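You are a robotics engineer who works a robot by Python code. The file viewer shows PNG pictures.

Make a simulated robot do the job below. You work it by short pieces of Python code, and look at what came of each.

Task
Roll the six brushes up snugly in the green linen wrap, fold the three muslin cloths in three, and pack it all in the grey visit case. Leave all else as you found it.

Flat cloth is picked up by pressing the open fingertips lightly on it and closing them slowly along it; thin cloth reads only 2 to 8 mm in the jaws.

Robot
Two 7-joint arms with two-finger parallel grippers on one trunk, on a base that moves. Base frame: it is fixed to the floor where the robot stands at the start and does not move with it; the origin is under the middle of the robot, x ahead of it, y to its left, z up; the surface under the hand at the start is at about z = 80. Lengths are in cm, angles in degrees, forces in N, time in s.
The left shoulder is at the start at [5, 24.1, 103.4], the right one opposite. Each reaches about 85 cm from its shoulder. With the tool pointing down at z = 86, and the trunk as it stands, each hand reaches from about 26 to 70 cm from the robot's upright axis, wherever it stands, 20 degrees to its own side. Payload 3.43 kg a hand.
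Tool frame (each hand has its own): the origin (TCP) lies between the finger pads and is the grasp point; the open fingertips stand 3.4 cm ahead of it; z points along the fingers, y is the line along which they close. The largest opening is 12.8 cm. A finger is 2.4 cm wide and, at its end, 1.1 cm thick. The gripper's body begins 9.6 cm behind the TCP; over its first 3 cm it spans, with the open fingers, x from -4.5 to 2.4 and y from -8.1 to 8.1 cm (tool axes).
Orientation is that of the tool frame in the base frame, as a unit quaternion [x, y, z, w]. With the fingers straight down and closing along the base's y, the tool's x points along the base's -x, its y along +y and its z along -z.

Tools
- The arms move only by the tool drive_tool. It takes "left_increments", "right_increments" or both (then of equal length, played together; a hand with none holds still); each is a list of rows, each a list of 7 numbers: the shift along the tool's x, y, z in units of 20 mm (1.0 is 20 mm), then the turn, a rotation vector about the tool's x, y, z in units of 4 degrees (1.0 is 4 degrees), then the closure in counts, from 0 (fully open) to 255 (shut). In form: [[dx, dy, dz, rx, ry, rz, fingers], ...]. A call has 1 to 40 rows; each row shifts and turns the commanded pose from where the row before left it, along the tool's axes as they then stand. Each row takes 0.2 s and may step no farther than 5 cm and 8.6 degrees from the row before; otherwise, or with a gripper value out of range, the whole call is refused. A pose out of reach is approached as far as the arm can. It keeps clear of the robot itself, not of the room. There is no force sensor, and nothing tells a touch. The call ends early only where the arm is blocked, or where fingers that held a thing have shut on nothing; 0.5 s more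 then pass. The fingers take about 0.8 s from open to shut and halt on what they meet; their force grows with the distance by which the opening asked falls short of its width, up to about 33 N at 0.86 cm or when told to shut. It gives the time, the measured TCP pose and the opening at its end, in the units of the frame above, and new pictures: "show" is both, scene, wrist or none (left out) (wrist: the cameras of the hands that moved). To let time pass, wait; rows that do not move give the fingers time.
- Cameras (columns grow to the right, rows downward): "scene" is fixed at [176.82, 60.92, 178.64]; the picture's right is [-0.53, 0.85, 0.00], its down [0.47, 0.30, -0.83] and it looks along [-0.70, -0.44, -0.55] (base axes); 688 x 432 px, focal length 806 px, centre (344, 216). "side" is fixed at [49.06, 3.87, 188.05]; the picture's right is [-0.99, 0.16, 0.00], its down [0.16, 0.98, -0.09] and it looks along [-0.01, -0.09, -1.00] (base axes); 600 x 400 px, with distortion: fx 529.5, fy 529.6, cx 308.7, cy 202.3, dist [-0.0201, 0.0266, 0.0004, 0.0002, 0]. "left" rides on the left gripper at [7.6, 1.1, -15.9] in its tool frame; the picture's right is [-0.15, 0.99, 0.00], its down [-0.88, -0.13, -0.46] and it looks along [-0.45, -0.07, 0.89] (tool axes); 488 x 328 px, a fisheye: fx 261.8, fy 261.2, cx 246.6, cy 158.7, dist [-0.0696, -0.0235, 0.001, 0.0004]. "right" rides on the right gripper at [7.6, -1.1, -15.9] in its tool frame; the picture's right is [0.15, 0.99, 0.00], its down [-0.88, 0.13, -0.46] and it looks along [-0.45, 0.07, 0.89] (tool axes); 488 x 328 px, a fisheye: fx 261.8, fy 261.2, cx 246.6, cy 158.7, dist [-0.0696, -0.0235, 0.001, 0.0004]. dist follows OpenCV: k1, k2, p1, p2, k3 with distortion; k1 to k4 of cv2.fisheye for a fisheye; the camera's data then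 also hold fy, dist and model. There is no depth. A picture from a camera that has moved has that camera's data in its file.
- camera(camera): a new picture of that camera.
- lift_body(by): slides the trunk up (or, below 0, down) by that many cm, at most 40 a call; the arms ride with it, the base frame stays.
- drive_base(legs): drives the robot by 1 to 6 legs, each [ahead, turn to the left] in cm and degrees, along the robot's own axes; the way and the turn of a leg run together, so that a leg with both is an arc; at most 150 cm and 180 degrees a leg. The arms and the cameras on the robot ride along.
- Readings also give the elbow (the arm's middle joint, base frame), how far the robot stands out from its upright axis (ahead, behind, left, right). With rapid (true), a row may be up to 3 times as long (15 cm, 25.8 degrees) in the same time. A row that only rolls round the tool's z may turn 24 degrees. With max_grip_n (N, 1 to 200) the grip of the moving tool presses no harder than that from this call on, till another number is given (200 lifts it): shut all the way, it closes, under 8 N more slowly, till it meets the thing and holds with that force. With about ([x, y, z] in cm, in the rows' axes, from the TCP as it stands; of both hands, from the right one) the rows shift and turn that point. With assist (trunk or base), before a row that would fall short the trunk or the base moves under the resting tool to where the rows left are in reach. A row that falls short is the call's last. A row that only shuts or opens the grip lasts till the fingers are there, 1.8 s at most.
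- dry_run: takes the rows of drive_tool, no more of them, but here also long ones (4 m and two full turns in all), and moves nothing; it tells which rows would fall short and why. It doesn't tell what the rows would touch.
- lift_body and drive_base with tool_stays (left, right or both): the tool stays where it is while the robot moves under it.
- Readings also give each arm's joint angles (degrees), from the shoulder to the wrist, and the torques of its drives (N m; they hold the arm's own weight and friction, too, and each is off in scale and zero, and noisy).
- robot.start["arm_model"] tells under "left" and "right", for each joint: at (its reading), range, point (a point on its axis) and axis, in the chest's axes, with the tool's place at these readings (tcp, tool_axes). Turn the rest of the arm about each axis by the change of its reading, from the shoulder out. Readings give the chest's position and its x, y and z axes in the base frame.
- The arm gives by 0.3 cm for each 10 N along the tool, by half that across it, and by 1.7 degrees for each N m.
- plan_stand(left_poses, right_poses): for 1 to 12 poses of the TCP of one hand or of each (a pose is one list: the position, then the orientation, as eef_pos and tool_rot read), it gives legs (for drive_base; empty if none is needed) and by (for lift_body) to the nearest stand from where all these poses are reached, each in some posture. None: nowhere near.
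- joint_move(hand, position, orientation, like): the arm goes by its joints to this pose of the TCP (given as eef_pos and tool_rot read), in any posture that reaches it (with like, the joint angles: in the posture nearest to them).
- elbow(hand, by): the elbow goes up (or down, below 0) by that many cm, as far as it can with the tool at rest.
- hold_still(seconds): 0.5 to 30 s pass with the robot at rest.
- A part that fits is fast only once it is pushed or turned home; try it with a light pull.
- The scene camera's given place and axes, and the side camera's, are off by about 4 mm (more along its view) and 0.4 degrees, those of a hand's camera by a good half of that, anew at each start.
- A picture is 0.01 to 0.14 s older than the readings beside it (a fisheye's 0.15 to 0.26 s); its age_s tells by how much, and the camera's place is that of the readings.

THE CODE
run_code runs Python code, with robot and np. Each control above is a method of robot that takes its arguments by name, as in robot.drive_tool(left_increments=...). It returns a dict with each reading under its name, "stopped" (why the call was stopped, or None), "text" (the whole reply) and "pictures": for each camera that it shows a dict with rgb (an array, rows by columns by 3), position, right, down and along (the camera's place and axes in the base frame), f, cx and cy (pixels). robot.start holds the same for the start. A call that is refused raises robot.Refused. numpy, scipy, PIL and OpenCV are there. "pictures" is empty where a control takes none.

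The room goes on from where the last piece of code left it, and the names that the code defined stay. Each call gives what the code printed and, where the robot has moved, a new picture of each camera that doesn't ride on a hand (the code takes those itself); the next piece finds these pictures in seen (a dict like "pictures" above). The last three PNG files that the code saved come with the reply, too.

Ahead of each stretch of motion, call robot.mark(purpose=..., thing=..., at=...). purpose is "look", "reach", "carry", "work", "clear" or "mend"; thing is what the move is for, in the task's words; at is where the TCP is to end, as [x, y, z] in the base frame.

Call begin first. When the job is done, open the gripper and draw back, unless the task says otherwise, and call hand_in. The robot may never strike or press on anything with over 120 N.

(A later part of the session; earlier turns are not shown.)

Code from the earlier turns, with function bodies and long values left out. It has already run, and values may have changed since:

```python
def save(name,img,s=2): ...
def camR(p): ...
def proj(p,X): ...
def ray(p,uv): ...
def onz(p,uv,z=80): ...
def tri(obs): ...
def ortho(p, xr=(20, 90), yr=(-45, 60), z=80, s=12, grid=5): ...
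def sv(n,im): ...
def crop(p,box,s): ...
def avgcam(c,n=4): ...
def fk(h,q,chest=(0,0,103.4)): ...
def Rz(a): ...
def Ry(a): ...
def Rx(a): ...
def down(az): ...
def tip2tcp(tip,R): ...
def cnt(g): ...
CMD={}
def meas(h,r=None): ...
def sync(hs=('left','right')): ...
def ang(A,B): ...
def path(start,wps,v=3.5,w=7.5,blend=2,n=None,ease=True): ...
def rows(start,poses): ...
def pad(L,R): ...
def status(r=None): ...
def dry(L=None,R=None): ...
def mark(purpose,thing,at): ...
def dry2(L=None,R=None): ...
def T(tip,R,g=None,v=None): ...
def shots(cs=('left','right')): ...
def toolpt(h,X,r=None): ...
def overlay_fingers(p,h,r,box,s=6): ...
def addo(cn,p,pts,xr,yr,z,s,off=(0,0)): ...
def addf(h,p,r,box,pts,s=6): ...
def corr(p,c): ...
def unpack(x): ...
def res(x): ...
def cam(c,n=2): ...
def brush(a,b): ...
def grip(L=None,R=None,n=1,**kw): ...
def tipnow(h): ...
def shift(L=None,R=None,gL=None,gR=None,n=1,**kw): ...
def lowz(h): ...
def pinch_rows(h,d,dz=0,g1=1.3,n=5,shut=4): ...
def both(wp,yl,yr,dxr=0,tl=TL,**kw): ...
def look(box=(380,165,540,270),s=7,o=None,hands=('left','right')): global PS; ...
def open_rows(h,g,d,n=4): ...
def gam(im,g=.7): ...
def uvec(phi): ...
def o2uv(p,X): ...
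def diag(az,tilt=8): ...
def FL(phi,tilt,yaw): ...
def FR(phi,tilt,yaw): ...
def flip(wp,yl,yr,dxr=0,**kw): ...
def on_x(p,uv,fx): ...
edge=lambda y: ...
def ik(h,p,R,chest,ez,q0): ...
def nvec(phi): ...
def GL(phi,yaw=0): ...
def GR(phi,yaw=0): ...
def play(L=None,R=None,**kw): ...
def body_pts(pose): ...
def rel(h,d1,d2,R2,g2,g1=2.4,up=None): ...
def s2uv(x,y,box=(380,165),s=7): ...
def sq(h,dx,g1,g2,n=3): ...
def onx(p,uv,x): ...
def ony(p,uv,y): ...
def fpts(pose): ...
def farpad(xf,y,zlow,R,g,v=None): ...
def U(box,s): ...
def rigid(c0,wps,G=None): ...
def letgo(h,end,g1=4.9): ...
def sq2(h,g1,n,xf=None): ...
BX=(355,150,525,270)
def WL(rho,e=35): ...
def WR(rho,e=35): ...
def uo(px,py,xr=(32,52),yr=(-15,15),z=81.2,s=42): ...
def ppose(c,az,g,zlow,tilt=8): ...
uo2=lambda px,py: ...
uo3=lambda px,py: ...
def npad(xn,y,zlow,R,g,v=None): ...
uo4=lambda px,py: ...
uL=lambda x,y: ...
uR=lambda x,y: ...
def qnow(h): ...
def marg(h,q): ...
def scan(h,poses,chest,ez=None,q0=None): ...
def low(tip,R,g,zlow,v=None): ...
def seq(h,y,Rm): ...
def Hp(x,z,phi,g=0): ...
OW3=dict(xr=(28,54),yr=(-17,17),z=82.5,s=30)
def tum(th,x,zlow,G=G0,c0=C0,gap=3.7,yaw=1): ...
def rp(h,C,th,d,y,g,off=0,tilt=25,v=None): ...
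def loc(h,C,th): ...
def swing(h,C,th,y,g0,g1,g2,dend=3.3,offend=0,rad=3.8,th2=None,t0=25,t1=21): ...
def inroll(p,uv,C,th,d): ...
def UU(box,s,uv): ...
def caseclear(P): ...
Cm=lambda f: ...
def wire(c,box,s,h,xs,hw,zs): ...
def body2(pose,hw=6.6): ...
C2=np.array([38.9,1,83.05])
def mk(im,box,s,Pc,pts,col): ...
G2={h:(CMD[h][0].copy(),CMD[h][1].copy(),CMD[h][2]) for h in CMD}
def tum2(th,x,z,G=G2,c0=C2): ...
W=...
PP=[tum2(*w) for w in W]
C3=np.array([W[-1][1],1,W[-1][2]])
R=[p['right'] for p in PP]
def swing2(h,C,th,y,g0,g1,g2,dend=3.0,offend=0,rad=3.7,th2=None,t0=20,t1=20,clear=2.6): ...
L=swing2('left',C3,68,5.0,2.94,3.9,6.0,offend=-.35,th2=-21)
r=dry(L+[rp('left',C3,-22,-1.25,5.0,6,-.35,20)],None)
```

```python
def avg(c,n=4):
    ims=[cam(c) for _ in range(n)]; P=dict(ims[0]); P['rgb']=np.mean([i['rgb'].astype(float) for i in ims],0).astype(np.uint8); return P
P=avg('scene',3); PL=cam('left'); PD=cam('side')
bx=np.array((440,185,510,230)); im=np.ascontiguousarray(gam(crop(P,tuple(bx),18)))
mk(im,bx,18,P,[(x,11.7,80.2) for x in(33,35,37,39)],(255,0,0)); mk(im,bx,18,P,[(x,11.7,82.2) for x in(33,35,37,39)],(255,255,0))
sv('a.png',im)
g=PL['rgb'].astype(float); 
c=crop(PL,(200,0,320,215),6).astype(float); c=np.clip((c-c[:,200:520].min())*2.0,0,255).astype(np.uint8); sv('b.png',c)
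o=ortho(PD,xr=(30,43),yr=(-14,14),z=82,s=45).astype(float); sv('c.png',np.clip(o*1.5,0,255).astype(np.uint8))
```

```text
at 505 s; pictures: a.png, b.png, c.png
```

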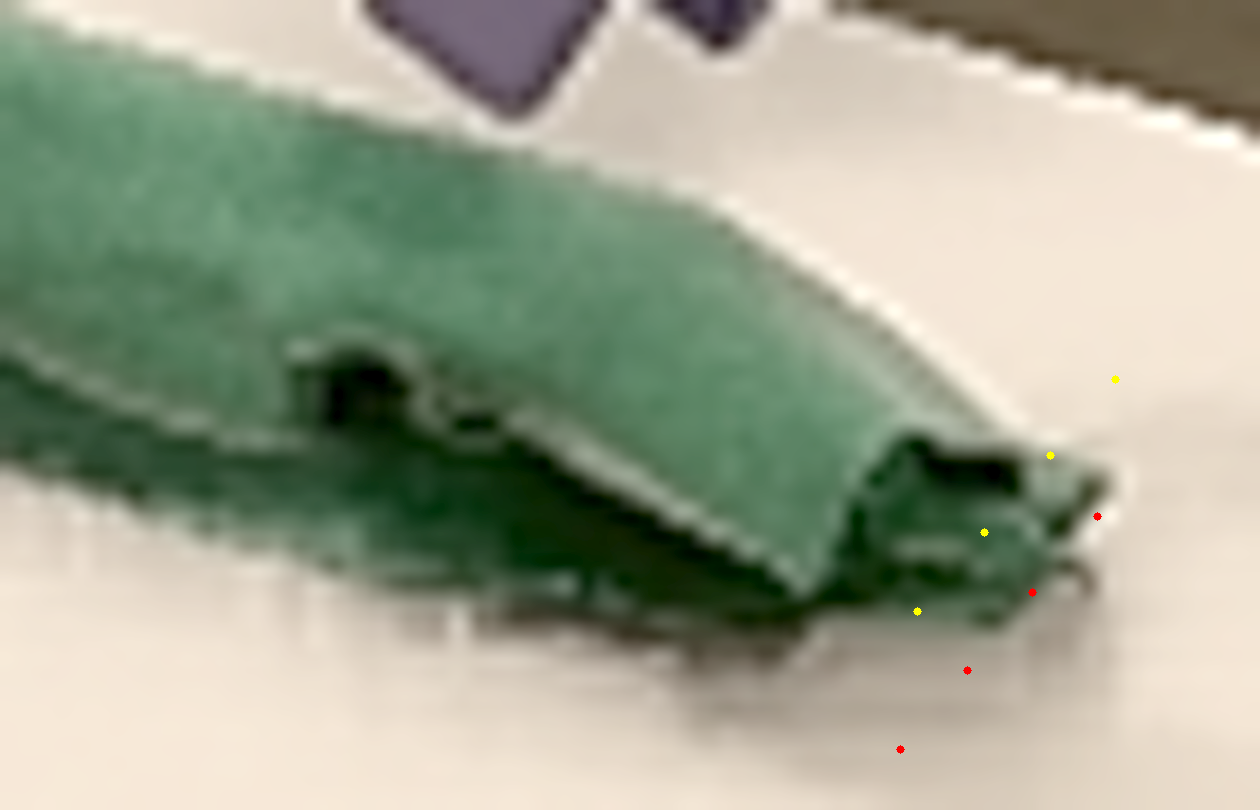

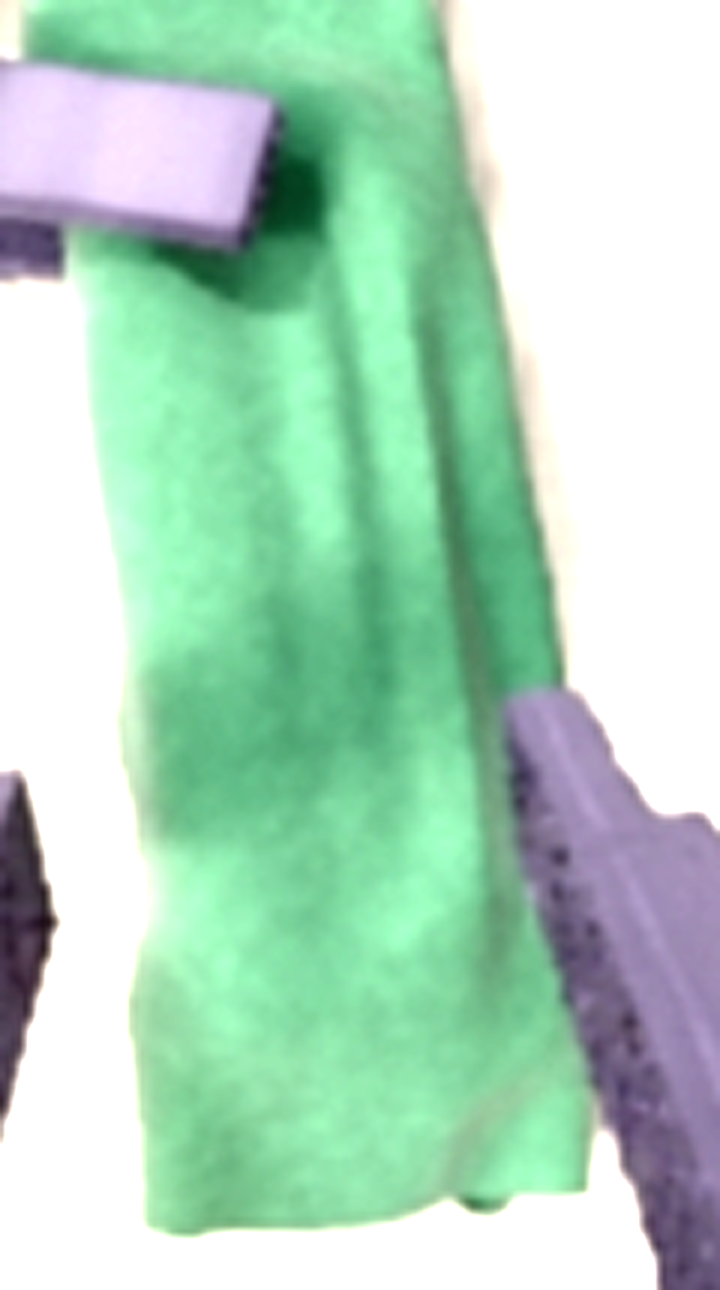

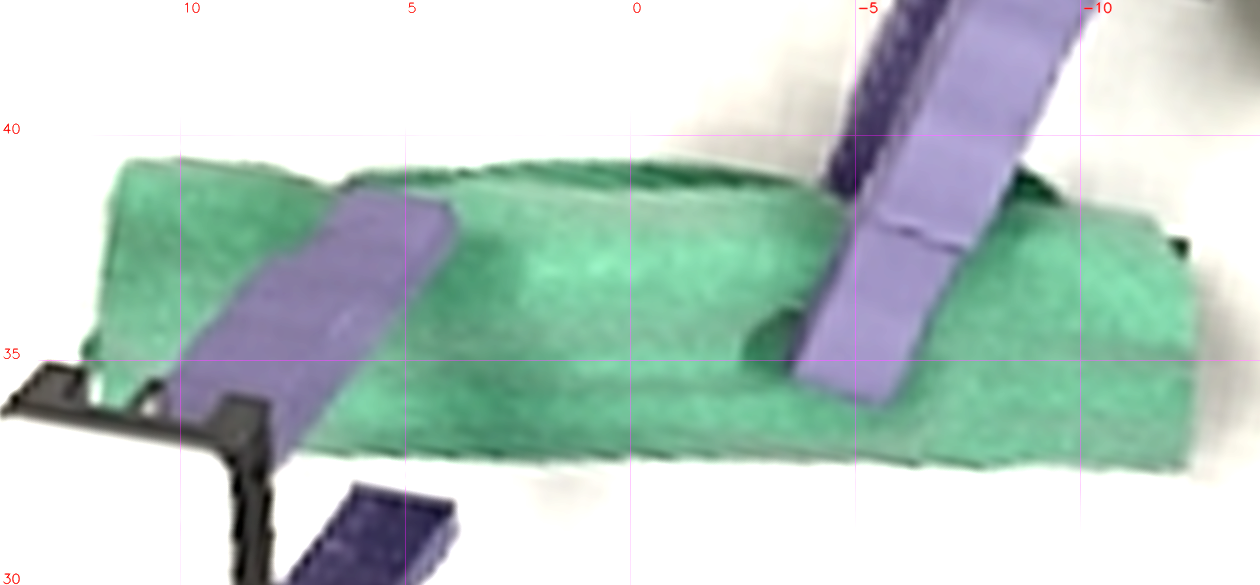

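```python
Cl=np.array([36.9,1,82.6])
def gp(h,C,th,y,near,far,zlow,tilt=20,v=None):
    g=far-near; P=rp(h,C,th,0,y,g,(far+near)/2,tilt); ax=Ry(th)@[0,0,1]
    d=(zlow-fpts(P)[:,2].min())/ax[2]
    return (P[0]+d*ax,P[1],g)+((v,) if v else ())
L=path(CMD['left'],[gp('left',Cl,-16,5.0,-5.0,2.9,83.0),gp('left',Cl,-15,5.0,-4.95,2.9,80.15,v=1.1)],blend=1.2)
n1=len(L)
L+=[gp('left',Cl,-15,5.0,a_,b_,80.15) for a_,b_ in ((-4.6,2.8),(-4.2,2.6),(-3.8,2.4),(-3.4,2.25),(-3.1,2.2))]
pr,Rr,gr=CMD['right']; cr=np.array([36.9,-4.5,83.65])
R=[(cr+[0,0,-.22*f]+Rx(-5.5*f)@(pr-cr),Rx(-5.5*f)@Rr,gr) for f in np.linspace(0,1,n1)[1:]]
print(np.round(fpts(L[n1-1])[:,[0,2]],1).tolist(), np.round(fpts(L[-1])[:,[0,2]],1).tolist(), fpts((R[-1][0],R[-1][1],2.39))[:,2].min(), Rx(-5.5)@[0,9.5,0])
r=dry(L,R)
if 'every row' in r['text']:
    mark('work','brushes in the green linen wrap',L[-1][0]); play(L,R)
    look(BX,8,OW3,('left','right'))
```

```text
[[32.1, 81.2], [31.1, 80.9], [39.7, 83.3], [40.8, 83.5], [32.4, 80.4], [31.3, 80.2], [39.9, 82.5], [41.0, 82.8]] [[34.1, 81.2], [33.0, 80.9], [39.2, 82.6], [40.2, 82.9], [34.3, 80.4], [33.2, 80.2], [39.4, 81.8], [40.5, 82.1]] 80.71825147560911 [ 0.          9.45626388 -0.91053465]
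10 rows; every row is in reach
L pos [35.86  6.07 84.43] err [-0.04 -0.09 -0.17] rot err 0.2 gap 5.27 q [118.8, 35.7, -124.2, 134.8, -104.5, 44.1, 10.6] elb [28.5, 40.9, 119.5]
R pos [38.48 -5.61 84.16] err [-0.02  0.04 -0.03] rot err 0.7 gap 2.42 q [80.9, 12.3, -105.5, 49.2, -28.6, 110.5, -34.2] elb [35.21, -28.8, 102.5]
t 509.7 stopped None chest [-0.0, 0.0, 107.9]
wall 73 s, rows 10
at 511 s; pictures: scene, side, a.png, b.png, c.png
```

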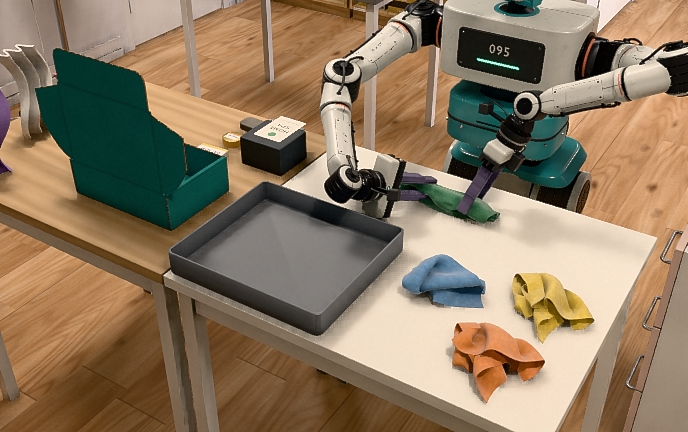

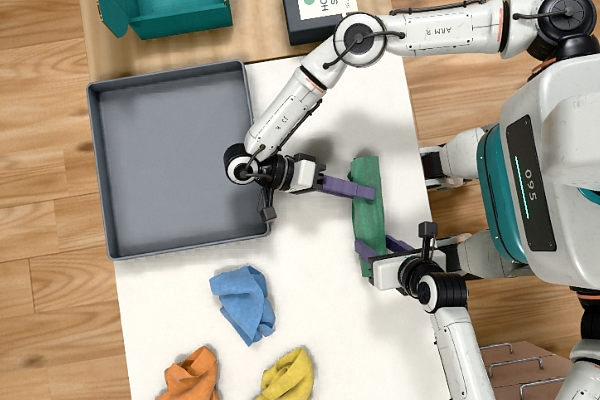

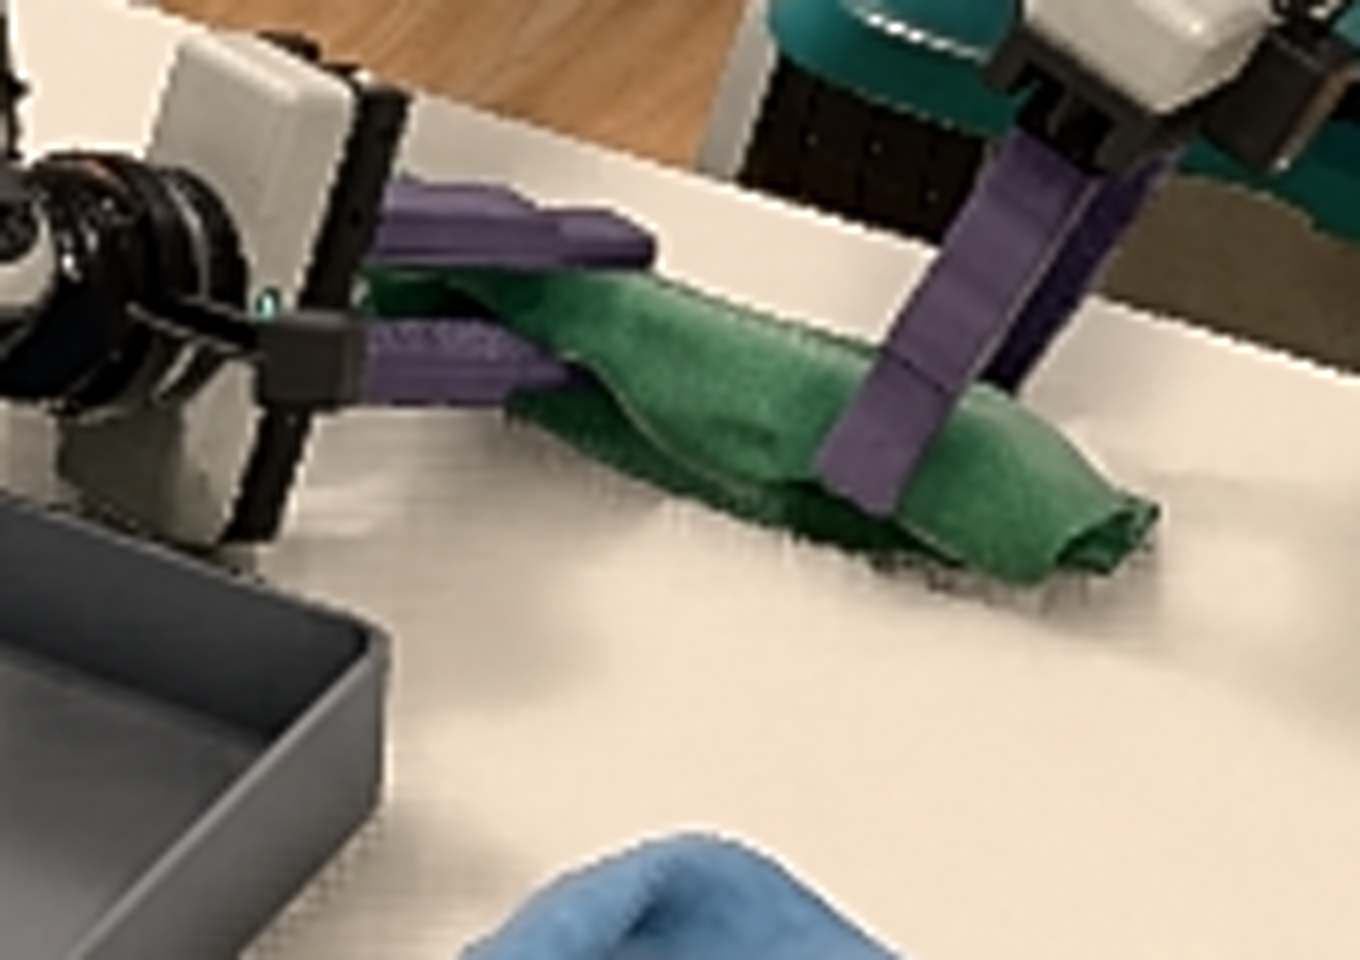

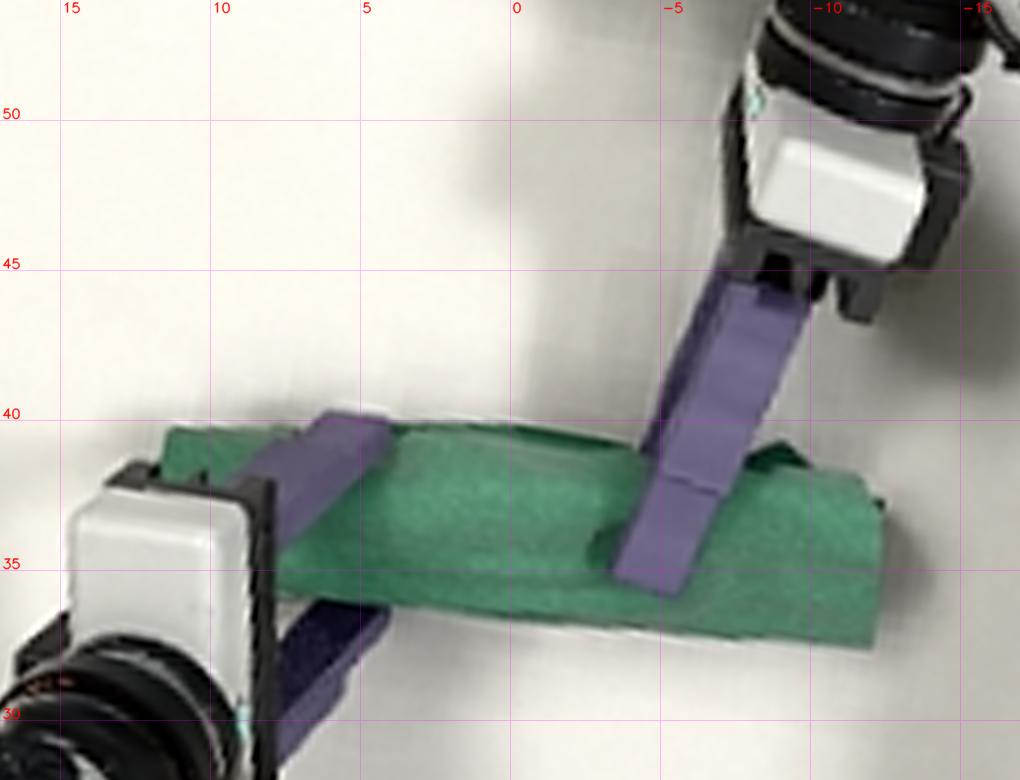

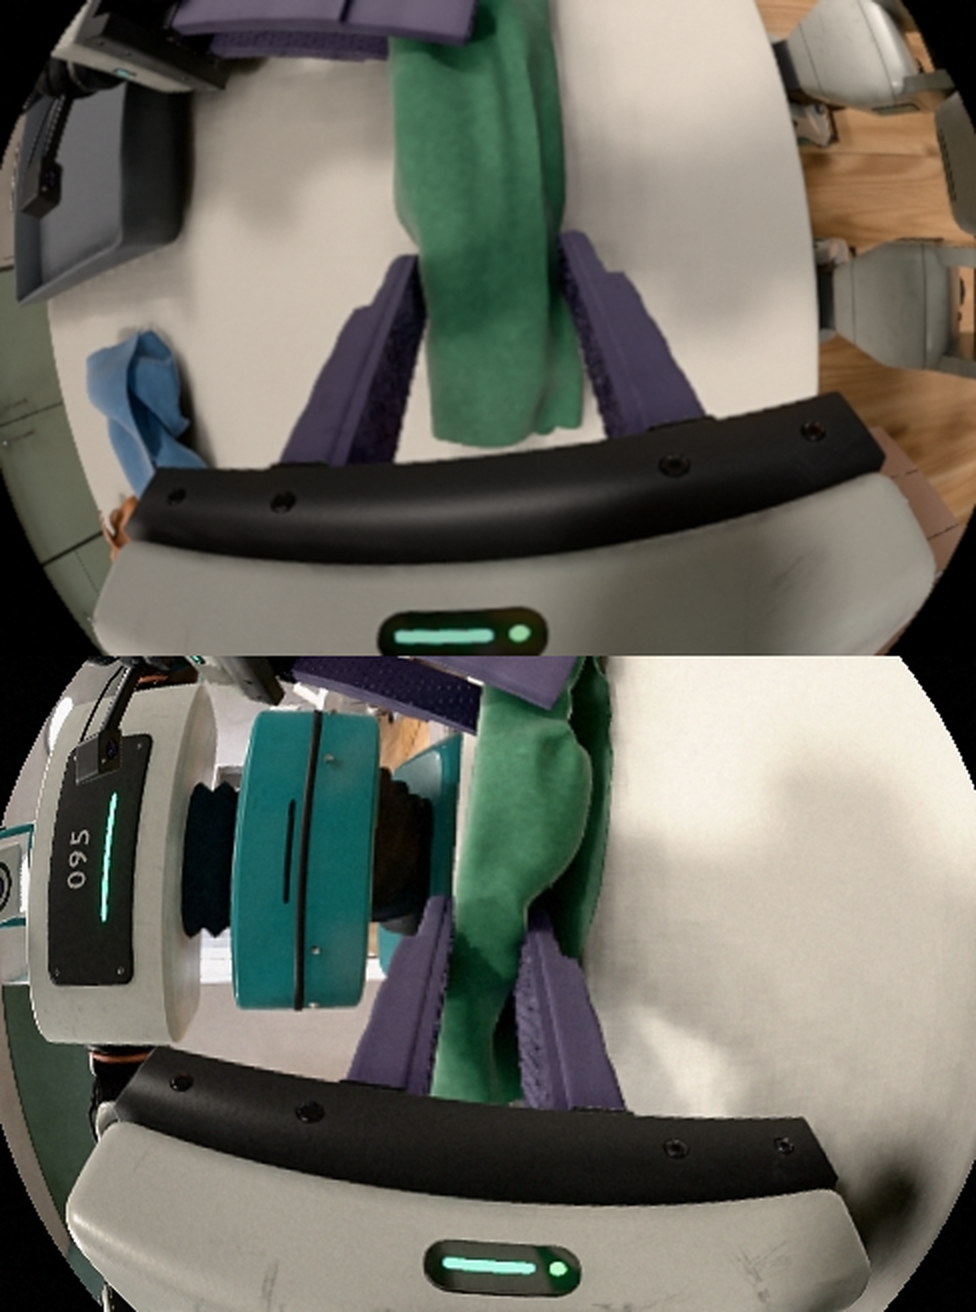

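```python
L=[gp('left',Cl,-15,5.0,a_,b_,80.15) for a_,b_ in ((-2.75,2.15),(-2.4,2.1),(-2.1,2.05),(-1.9,2.0),(-1.9,2.0))]
mark('work','brushes in the green linen wrap',L[-1][0]); play(L,None)
look(BX,8,OW3,('left','right'))
```

```text
L pos [36.41  6.08 84.29] err [-0.05 -0.08 -0.13] rot err 0.4 gap 3.93 q [119.1, 35.2, -125.2, 133.5, -103.5, 42.8, 9.1] elb [28.5, 40.7, 119.7]
R pos [38.48 -5.64 84.19] err [-0.02  0.01  0.  ] rot err 0.7 gap 2.42 q [80.9, 12.2, -105.5, 49.0, -28.7, 110.7, -34.4] elb [35.2, -28.8, 102.6]
t 512.2 stopped None chest [-0.02, -0.01, 107.96]
wall 43 s, rows 5
at 513 s; pictures: scene, side, a.png, b.png, c.png
```

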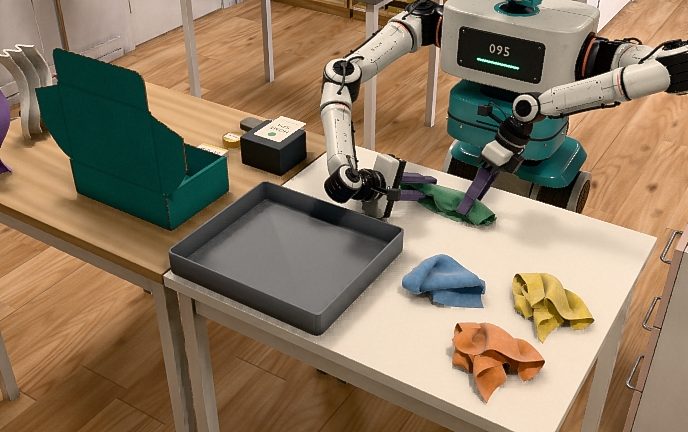

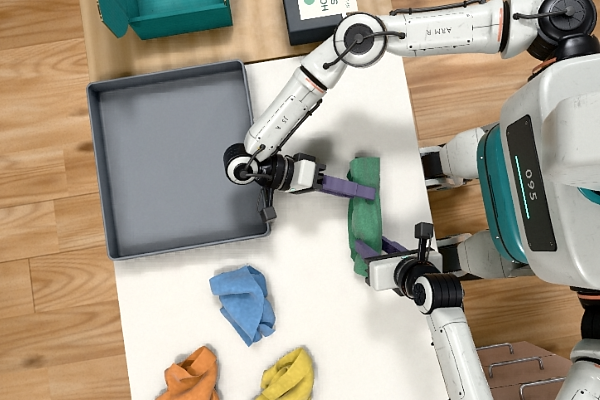

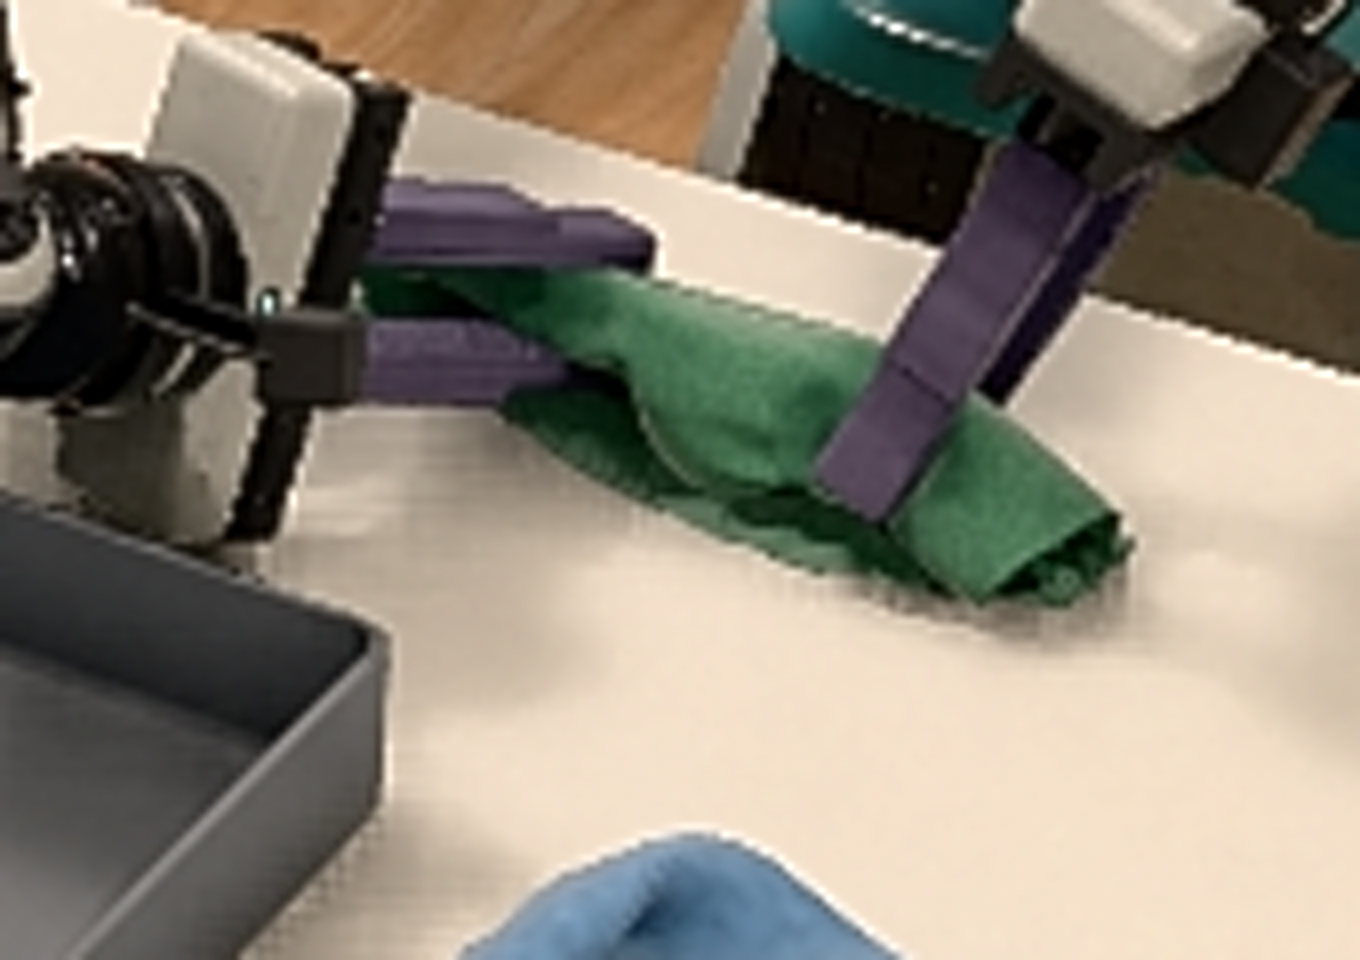

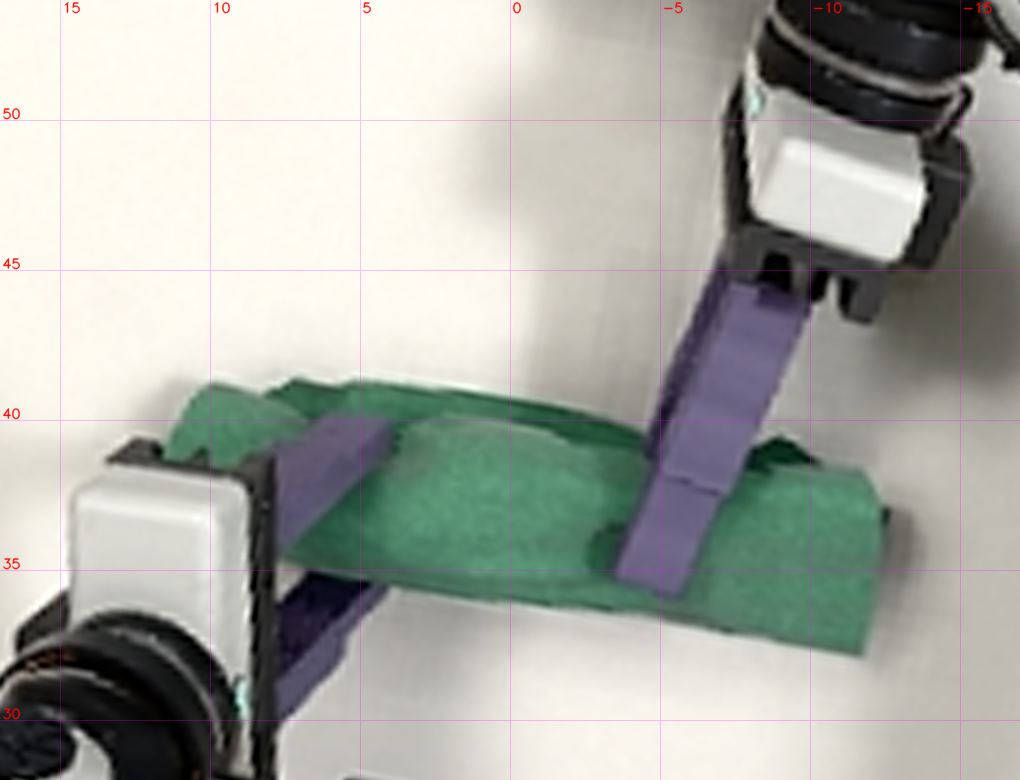

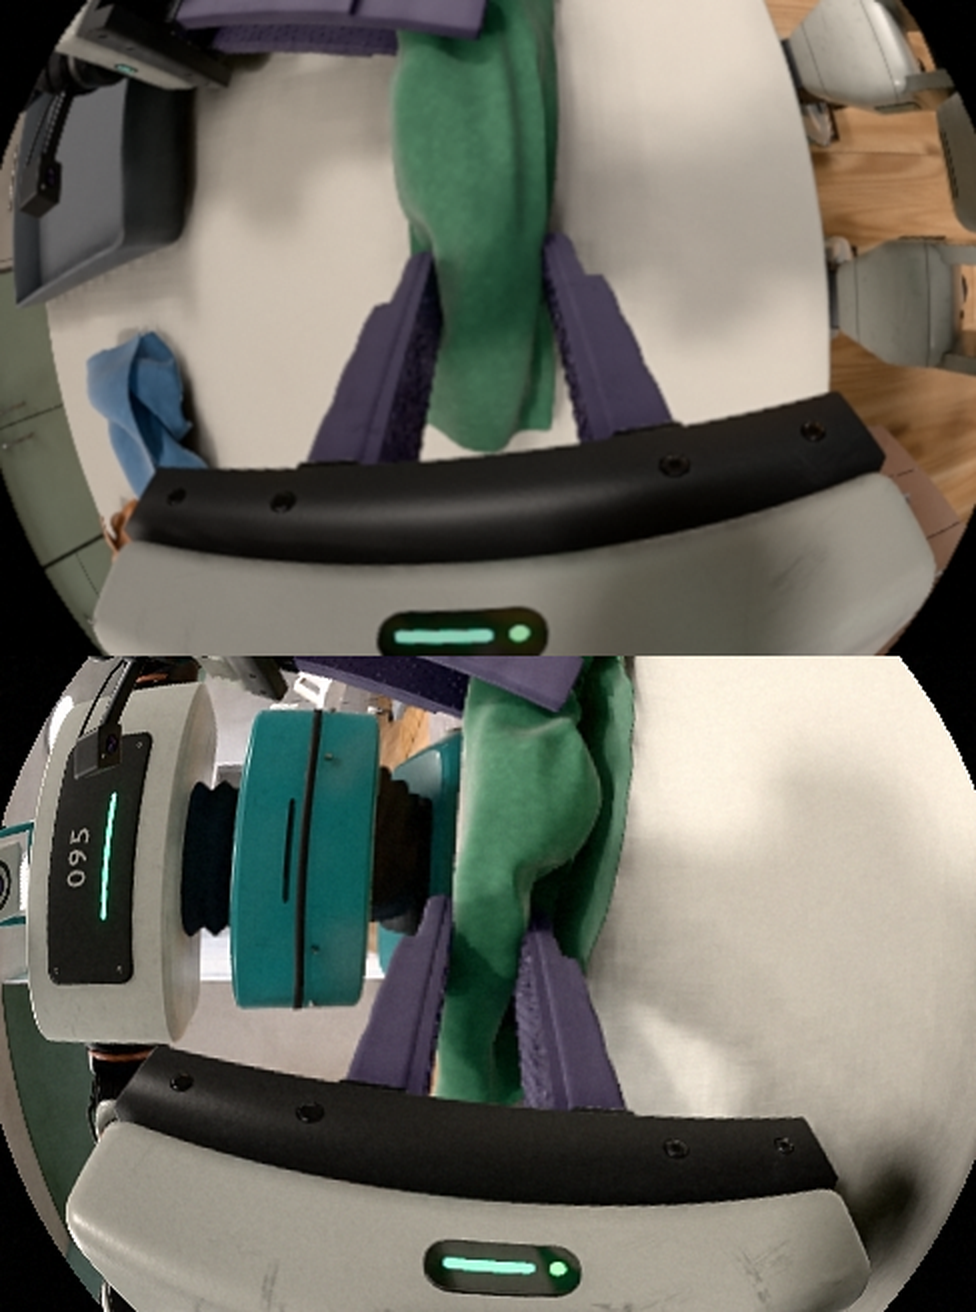

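```python
L=[gp('left',Cl,-15,5.0,a_,b_,80.2) for a_,b_ in ((-1.7,1.8),(-1.5,1.6),(-1.5,1.6))]
mark('work','brushes in the green linen wrap',L[-1][0]); play(L,None)
look(BX,8,OW3,('left','right'))
```

```text
L pos [36.49  6.09 84.41] err [ 0.01 -0.07  0.04] rot err 0.4 gap 3.44 q [119.3, 35.1, -125.1, 133.3, -103.1, 43.0, 8.6] elb [28.5, 40.6, 119.8]
R pos [38.47 -5.66 84.21] err [-0.03 -0.01  0.02] rot err 0.8 gap 2.46 q [81.0, 12.2, -105.5, 49.1, -28.9, 110.7, -34.5] elb [35.2, -28.8, 102.6]
t 514.5 stopped None chest [-0.03, -0.0, 107.96]
wall 39 s, rows 3
at 516 s; pictures: scene, side, a.png, b.png, c.png
```

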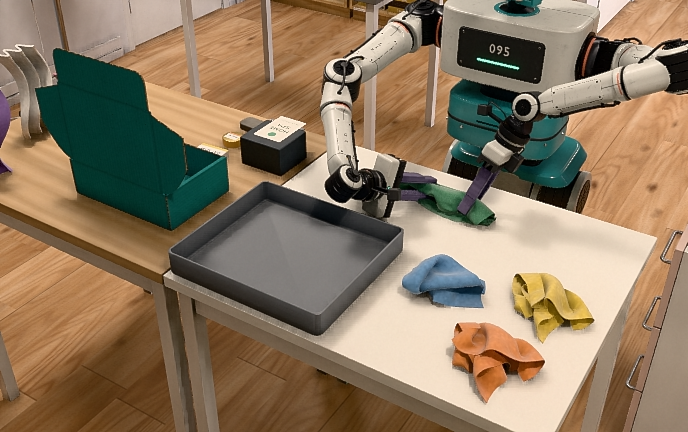

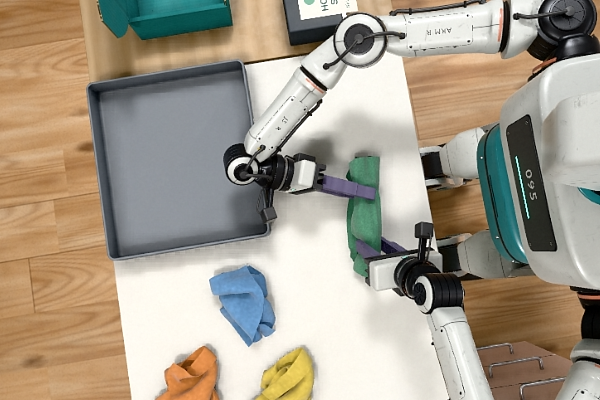

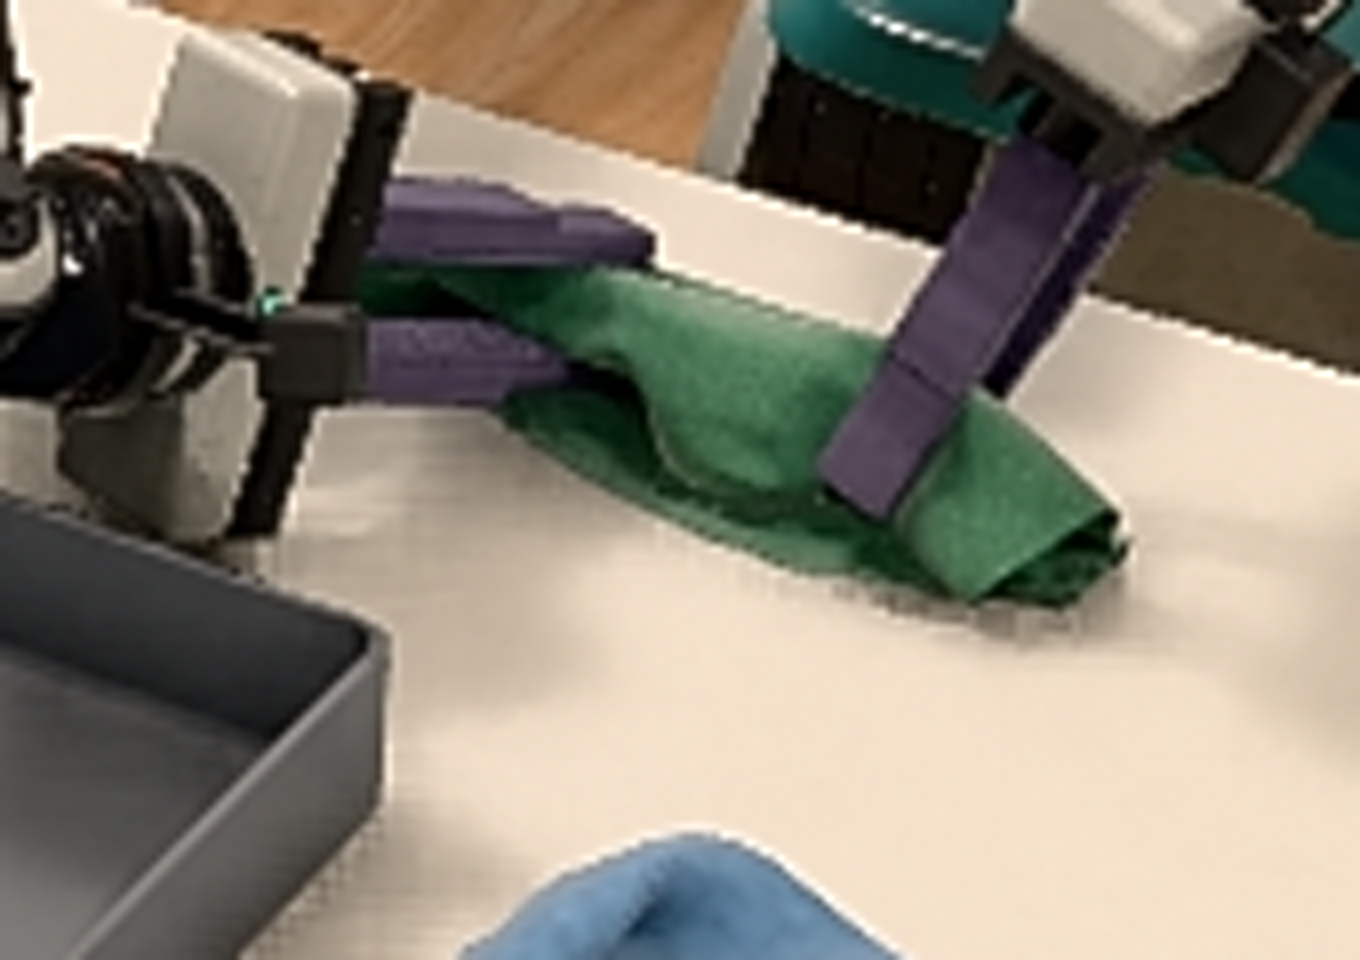

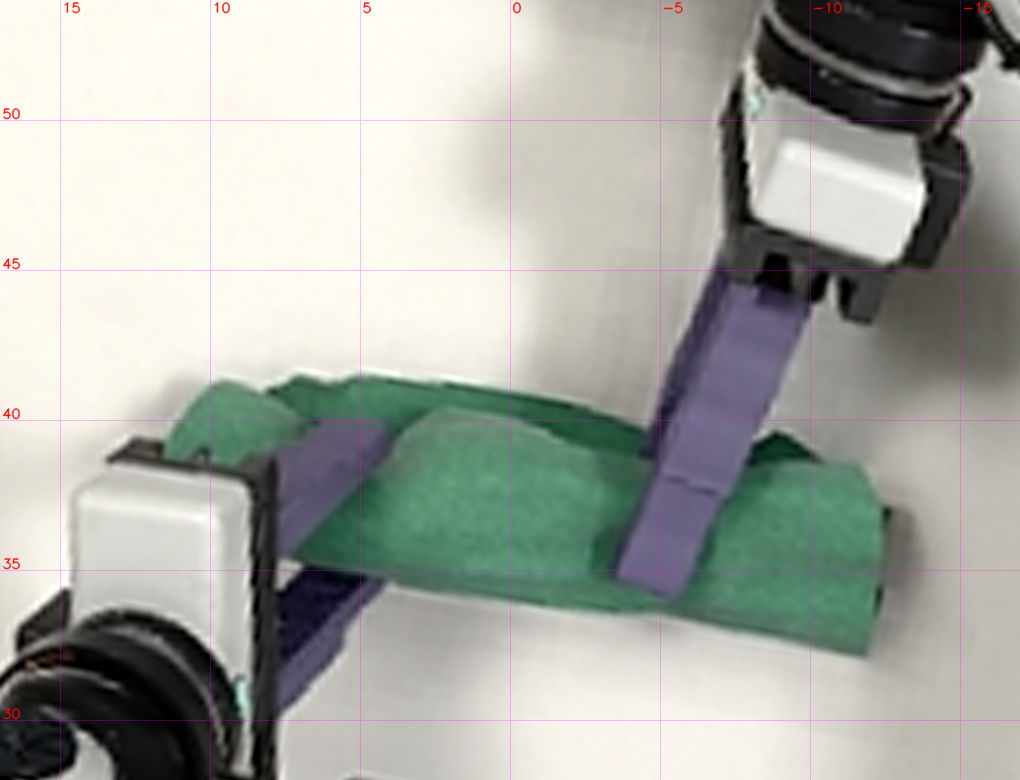

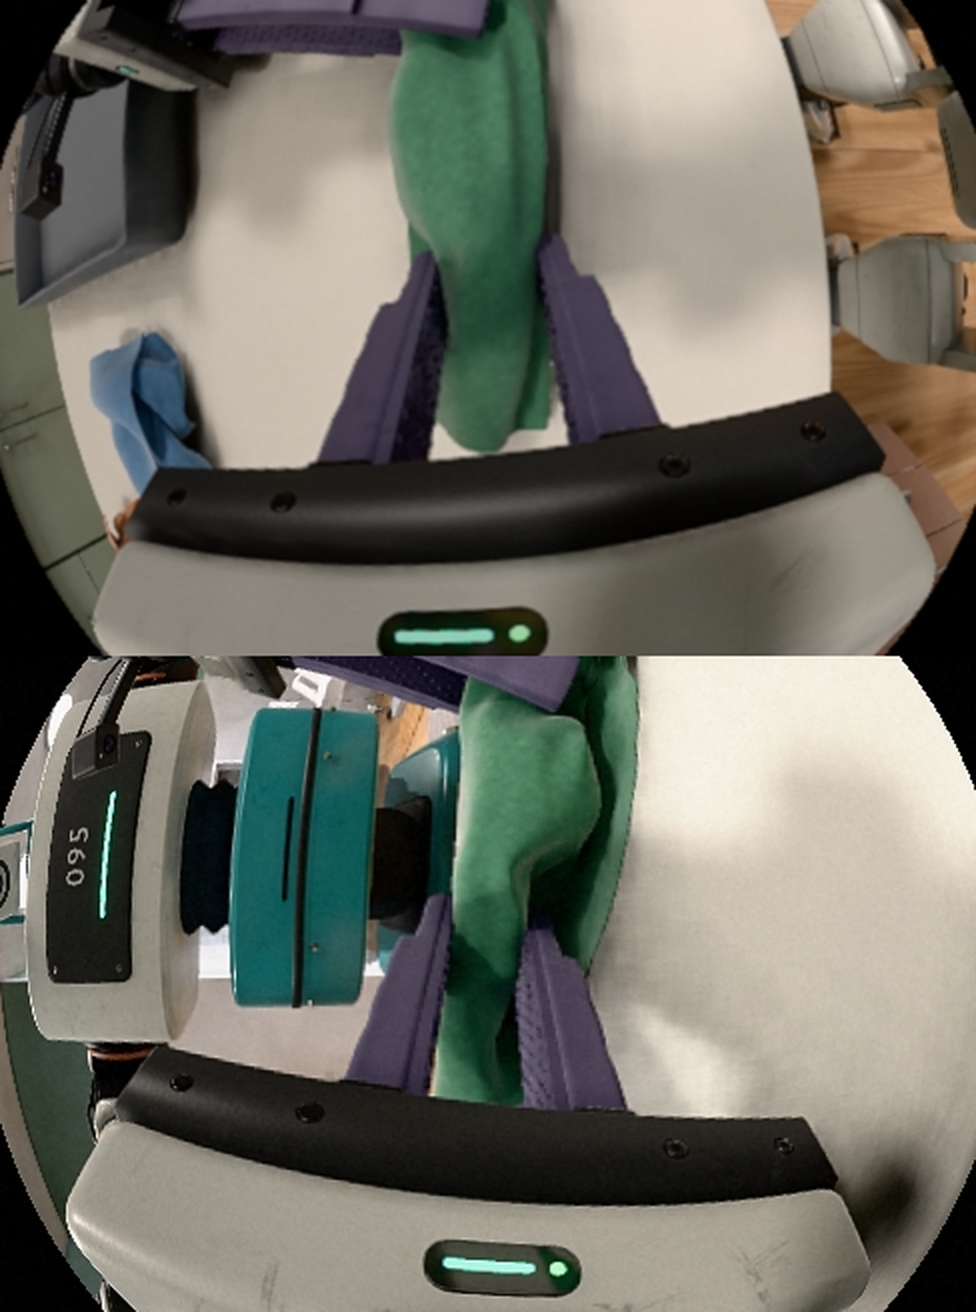

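```python
C3b=np.array([36.9,1,83.45]); h='right'
l=loc(h,C3b,68); y0=tipnow(h)[1]; p,Rm,_=CMD[h]; e1=Ry(68)@[1,0,0]; g0,g1=2.46,3.4; sh=-(g1-g0)/2+.2; o=l[0]+sh
print(l)
a=[(p+e1*sh*.3,Rm,g0+.25),(p+e1*sh,Rm,g1)]
def rq(th,d,y,g,off,tilt,rx,v=None):
    k=rp(h,C3b,th,d,y,g,off,tilt); t=k[0]+3.4*k[1][:,2]; return T(t,Rx(rx)@k[1],g,v)
Cr=np.array([36.6,1,82.2])
R=a+path(a[-1],[rq(65,.8,y0-.6,g1,o+.05,21,-5.5,1.0),rq(56,2.3,y0-1.0,g1,o+.5,21,-4,1.0),rq(43,3.4,y0-1.0,g1,o*.5+.4,21,-2),rq(20,3.4,-4.8,5,0,21,0),gp(h,Cr,-6,-4.5,-4.2,3.2,84.3,21)],blend=1.2,w=7.5)
n=len(R); fs=np.interp(np.arange(1,n+1),[0,7,8,12,13],[0,0,.15,.9,1])
pl,Rl,gl=CMD['left']; cl=np.array([35.6,6,80.3])
L=[]
for f in fs:
    Q=Rx(5*f)@Ry(5*f); P=(cl+Q@(pl-cl),Q@Rl,3.05); dz=80.2-fpts((P[0],P[1],3.44))[:,2].min(); L.append((P[0]+[0,0,dz],P[1],3.05))
print(n,'case',caseclear(R),[round(fpts(x)[:,2].min(),2) for x in R])
r=dry(L,R)
if 'every row' in r['text'] and caseclear(R)>.7:
    mark('reach','brushes in the green linen wrap',R[-1][0]); play(L,R)
    look(BX,8,OW3,('left','right'))
```

```text
[ 0.01622508 -5.55206145 -1.45655536]
16 case 0.7 [np.float64(80.65), np.float64(80.5), np.float64(80.66), np.float64(81.01), np.float64(81.37), np.float64(81.77), np.float64(82.32), np.float64(83.12), np.float64(83.7), np.float64(84.07), np.float64(84.56), np.float64(84.92), np.float64(84.89), np.float64(84.97), np.float64(84.68), np.float64(84.3)]
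16 rows; every row is in reach
at 518 s; pictures: scene, side
```

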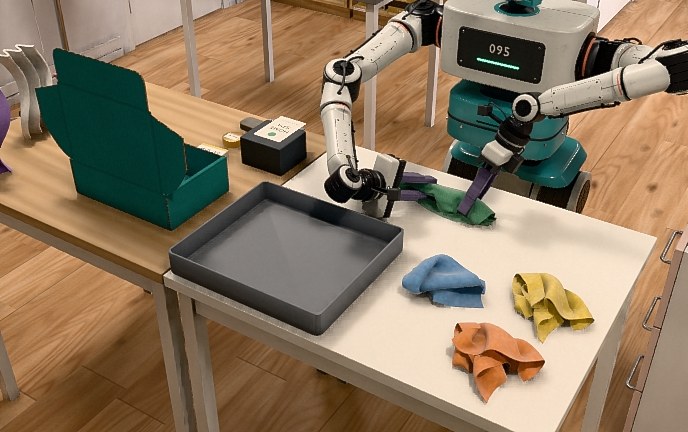

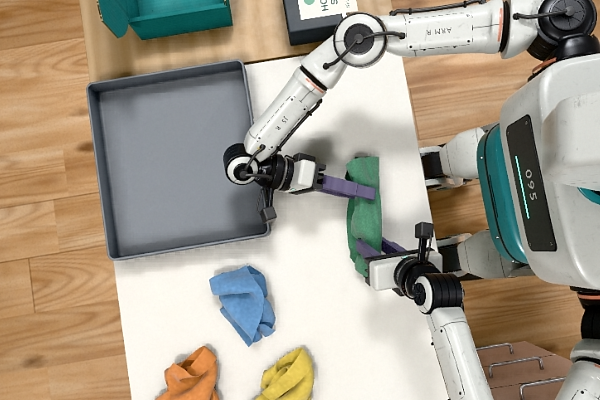

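```python
R=a+path(a[-1],[rq(66.5,-.4,y0-.3,g1,o+.03,21,-5,1.0),rq(61,.9,y0-.7,g1,o+.2,21,-4,1.0),rq(52,2.2,y0-1.0,g1,o+.6,21,-3,1.0),rq(41,3.3,y0-1.0,g1,o*.5+.4,21,-2),rq(20,3.4,-4.8,5,0,21,0),gp(h,Cr,-6,-4.5,-4.2,3.2,84.4,21)],blend=1.2,w=7.5)
L=(L+[L[-1]]*3)[:len(R)]
print(len(R),'case',caseclear(R))
for x in R[:9]:
    q=(fpts(x)-C3b)@Ry(68); i=np.argsort(q[:,0]); lead=q[i[4:]]; tr=q[i[:4]]
    print('lead e1 %.2f e3 %.2f | trail e1 %.2f e3 %.2f'%(lead[:,0].min(),lead[:,2].min(),tr[:,0].max(),tr[:,2].min()))
if caseclear(R)>.65:
    mark('reach','brushes in the green linen wrap',R[-1][0]); play(L,R)
    look(BX,8,OW3,('left','right'))
```

```text
15 case 1.21
lead e1 1.18 e3 -1.84 | trail e1 -1.31 e3 -1.85
lead e1 1.34 e3 -1.84 | trail e1 -1.85 e3 -1.85
lead e1 1.36 e3 -1.41 | trail e1 -1.84 e3 -1.46
lead e1 1.43 e3 -0.41 | trail e1 -1.83 e3 -0.64
lead e1 1.48 e3 0.64 | trail e1 -1.84 e3 0.08
lead e1 1.38 e3 1.75 | trail e1 -1.86 e3 0.73
lead e1 0.89 e3 2.69 | trail e1 -2.11 e3 1.16
lead e1 0.16 e3 3.36 | trail e1 -2.62 e3 1.26
lead e1 -0.26 e3 3.52 | trail e1 -3.09 e3 0.66
L pos [36.85  5.71 84.11] err [ 0.02 -0.11 -0.12] rot err 0.2 gap 3.11 q [119.1, 30.3, -123.4, 127.5, -91.2, 46.6, 1.9] elb [29.7, 38.3, 120.5]
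R pos [35.45 -5.69 88.49] err [0.01 0.03 0.  ] rot err 0.5 gap 7.41 q [112.8, 40.7, -109.0, 128.4, -82.0, 55.5, -6.1] elb [28.0, -42.9, 117.0]
t 522.4 stopped None chest [-0.0, -0.0, 107.99]
wall 79 s, rows 15
at 523 s; pictures: scene, side, a.png, b.png, c.png
```

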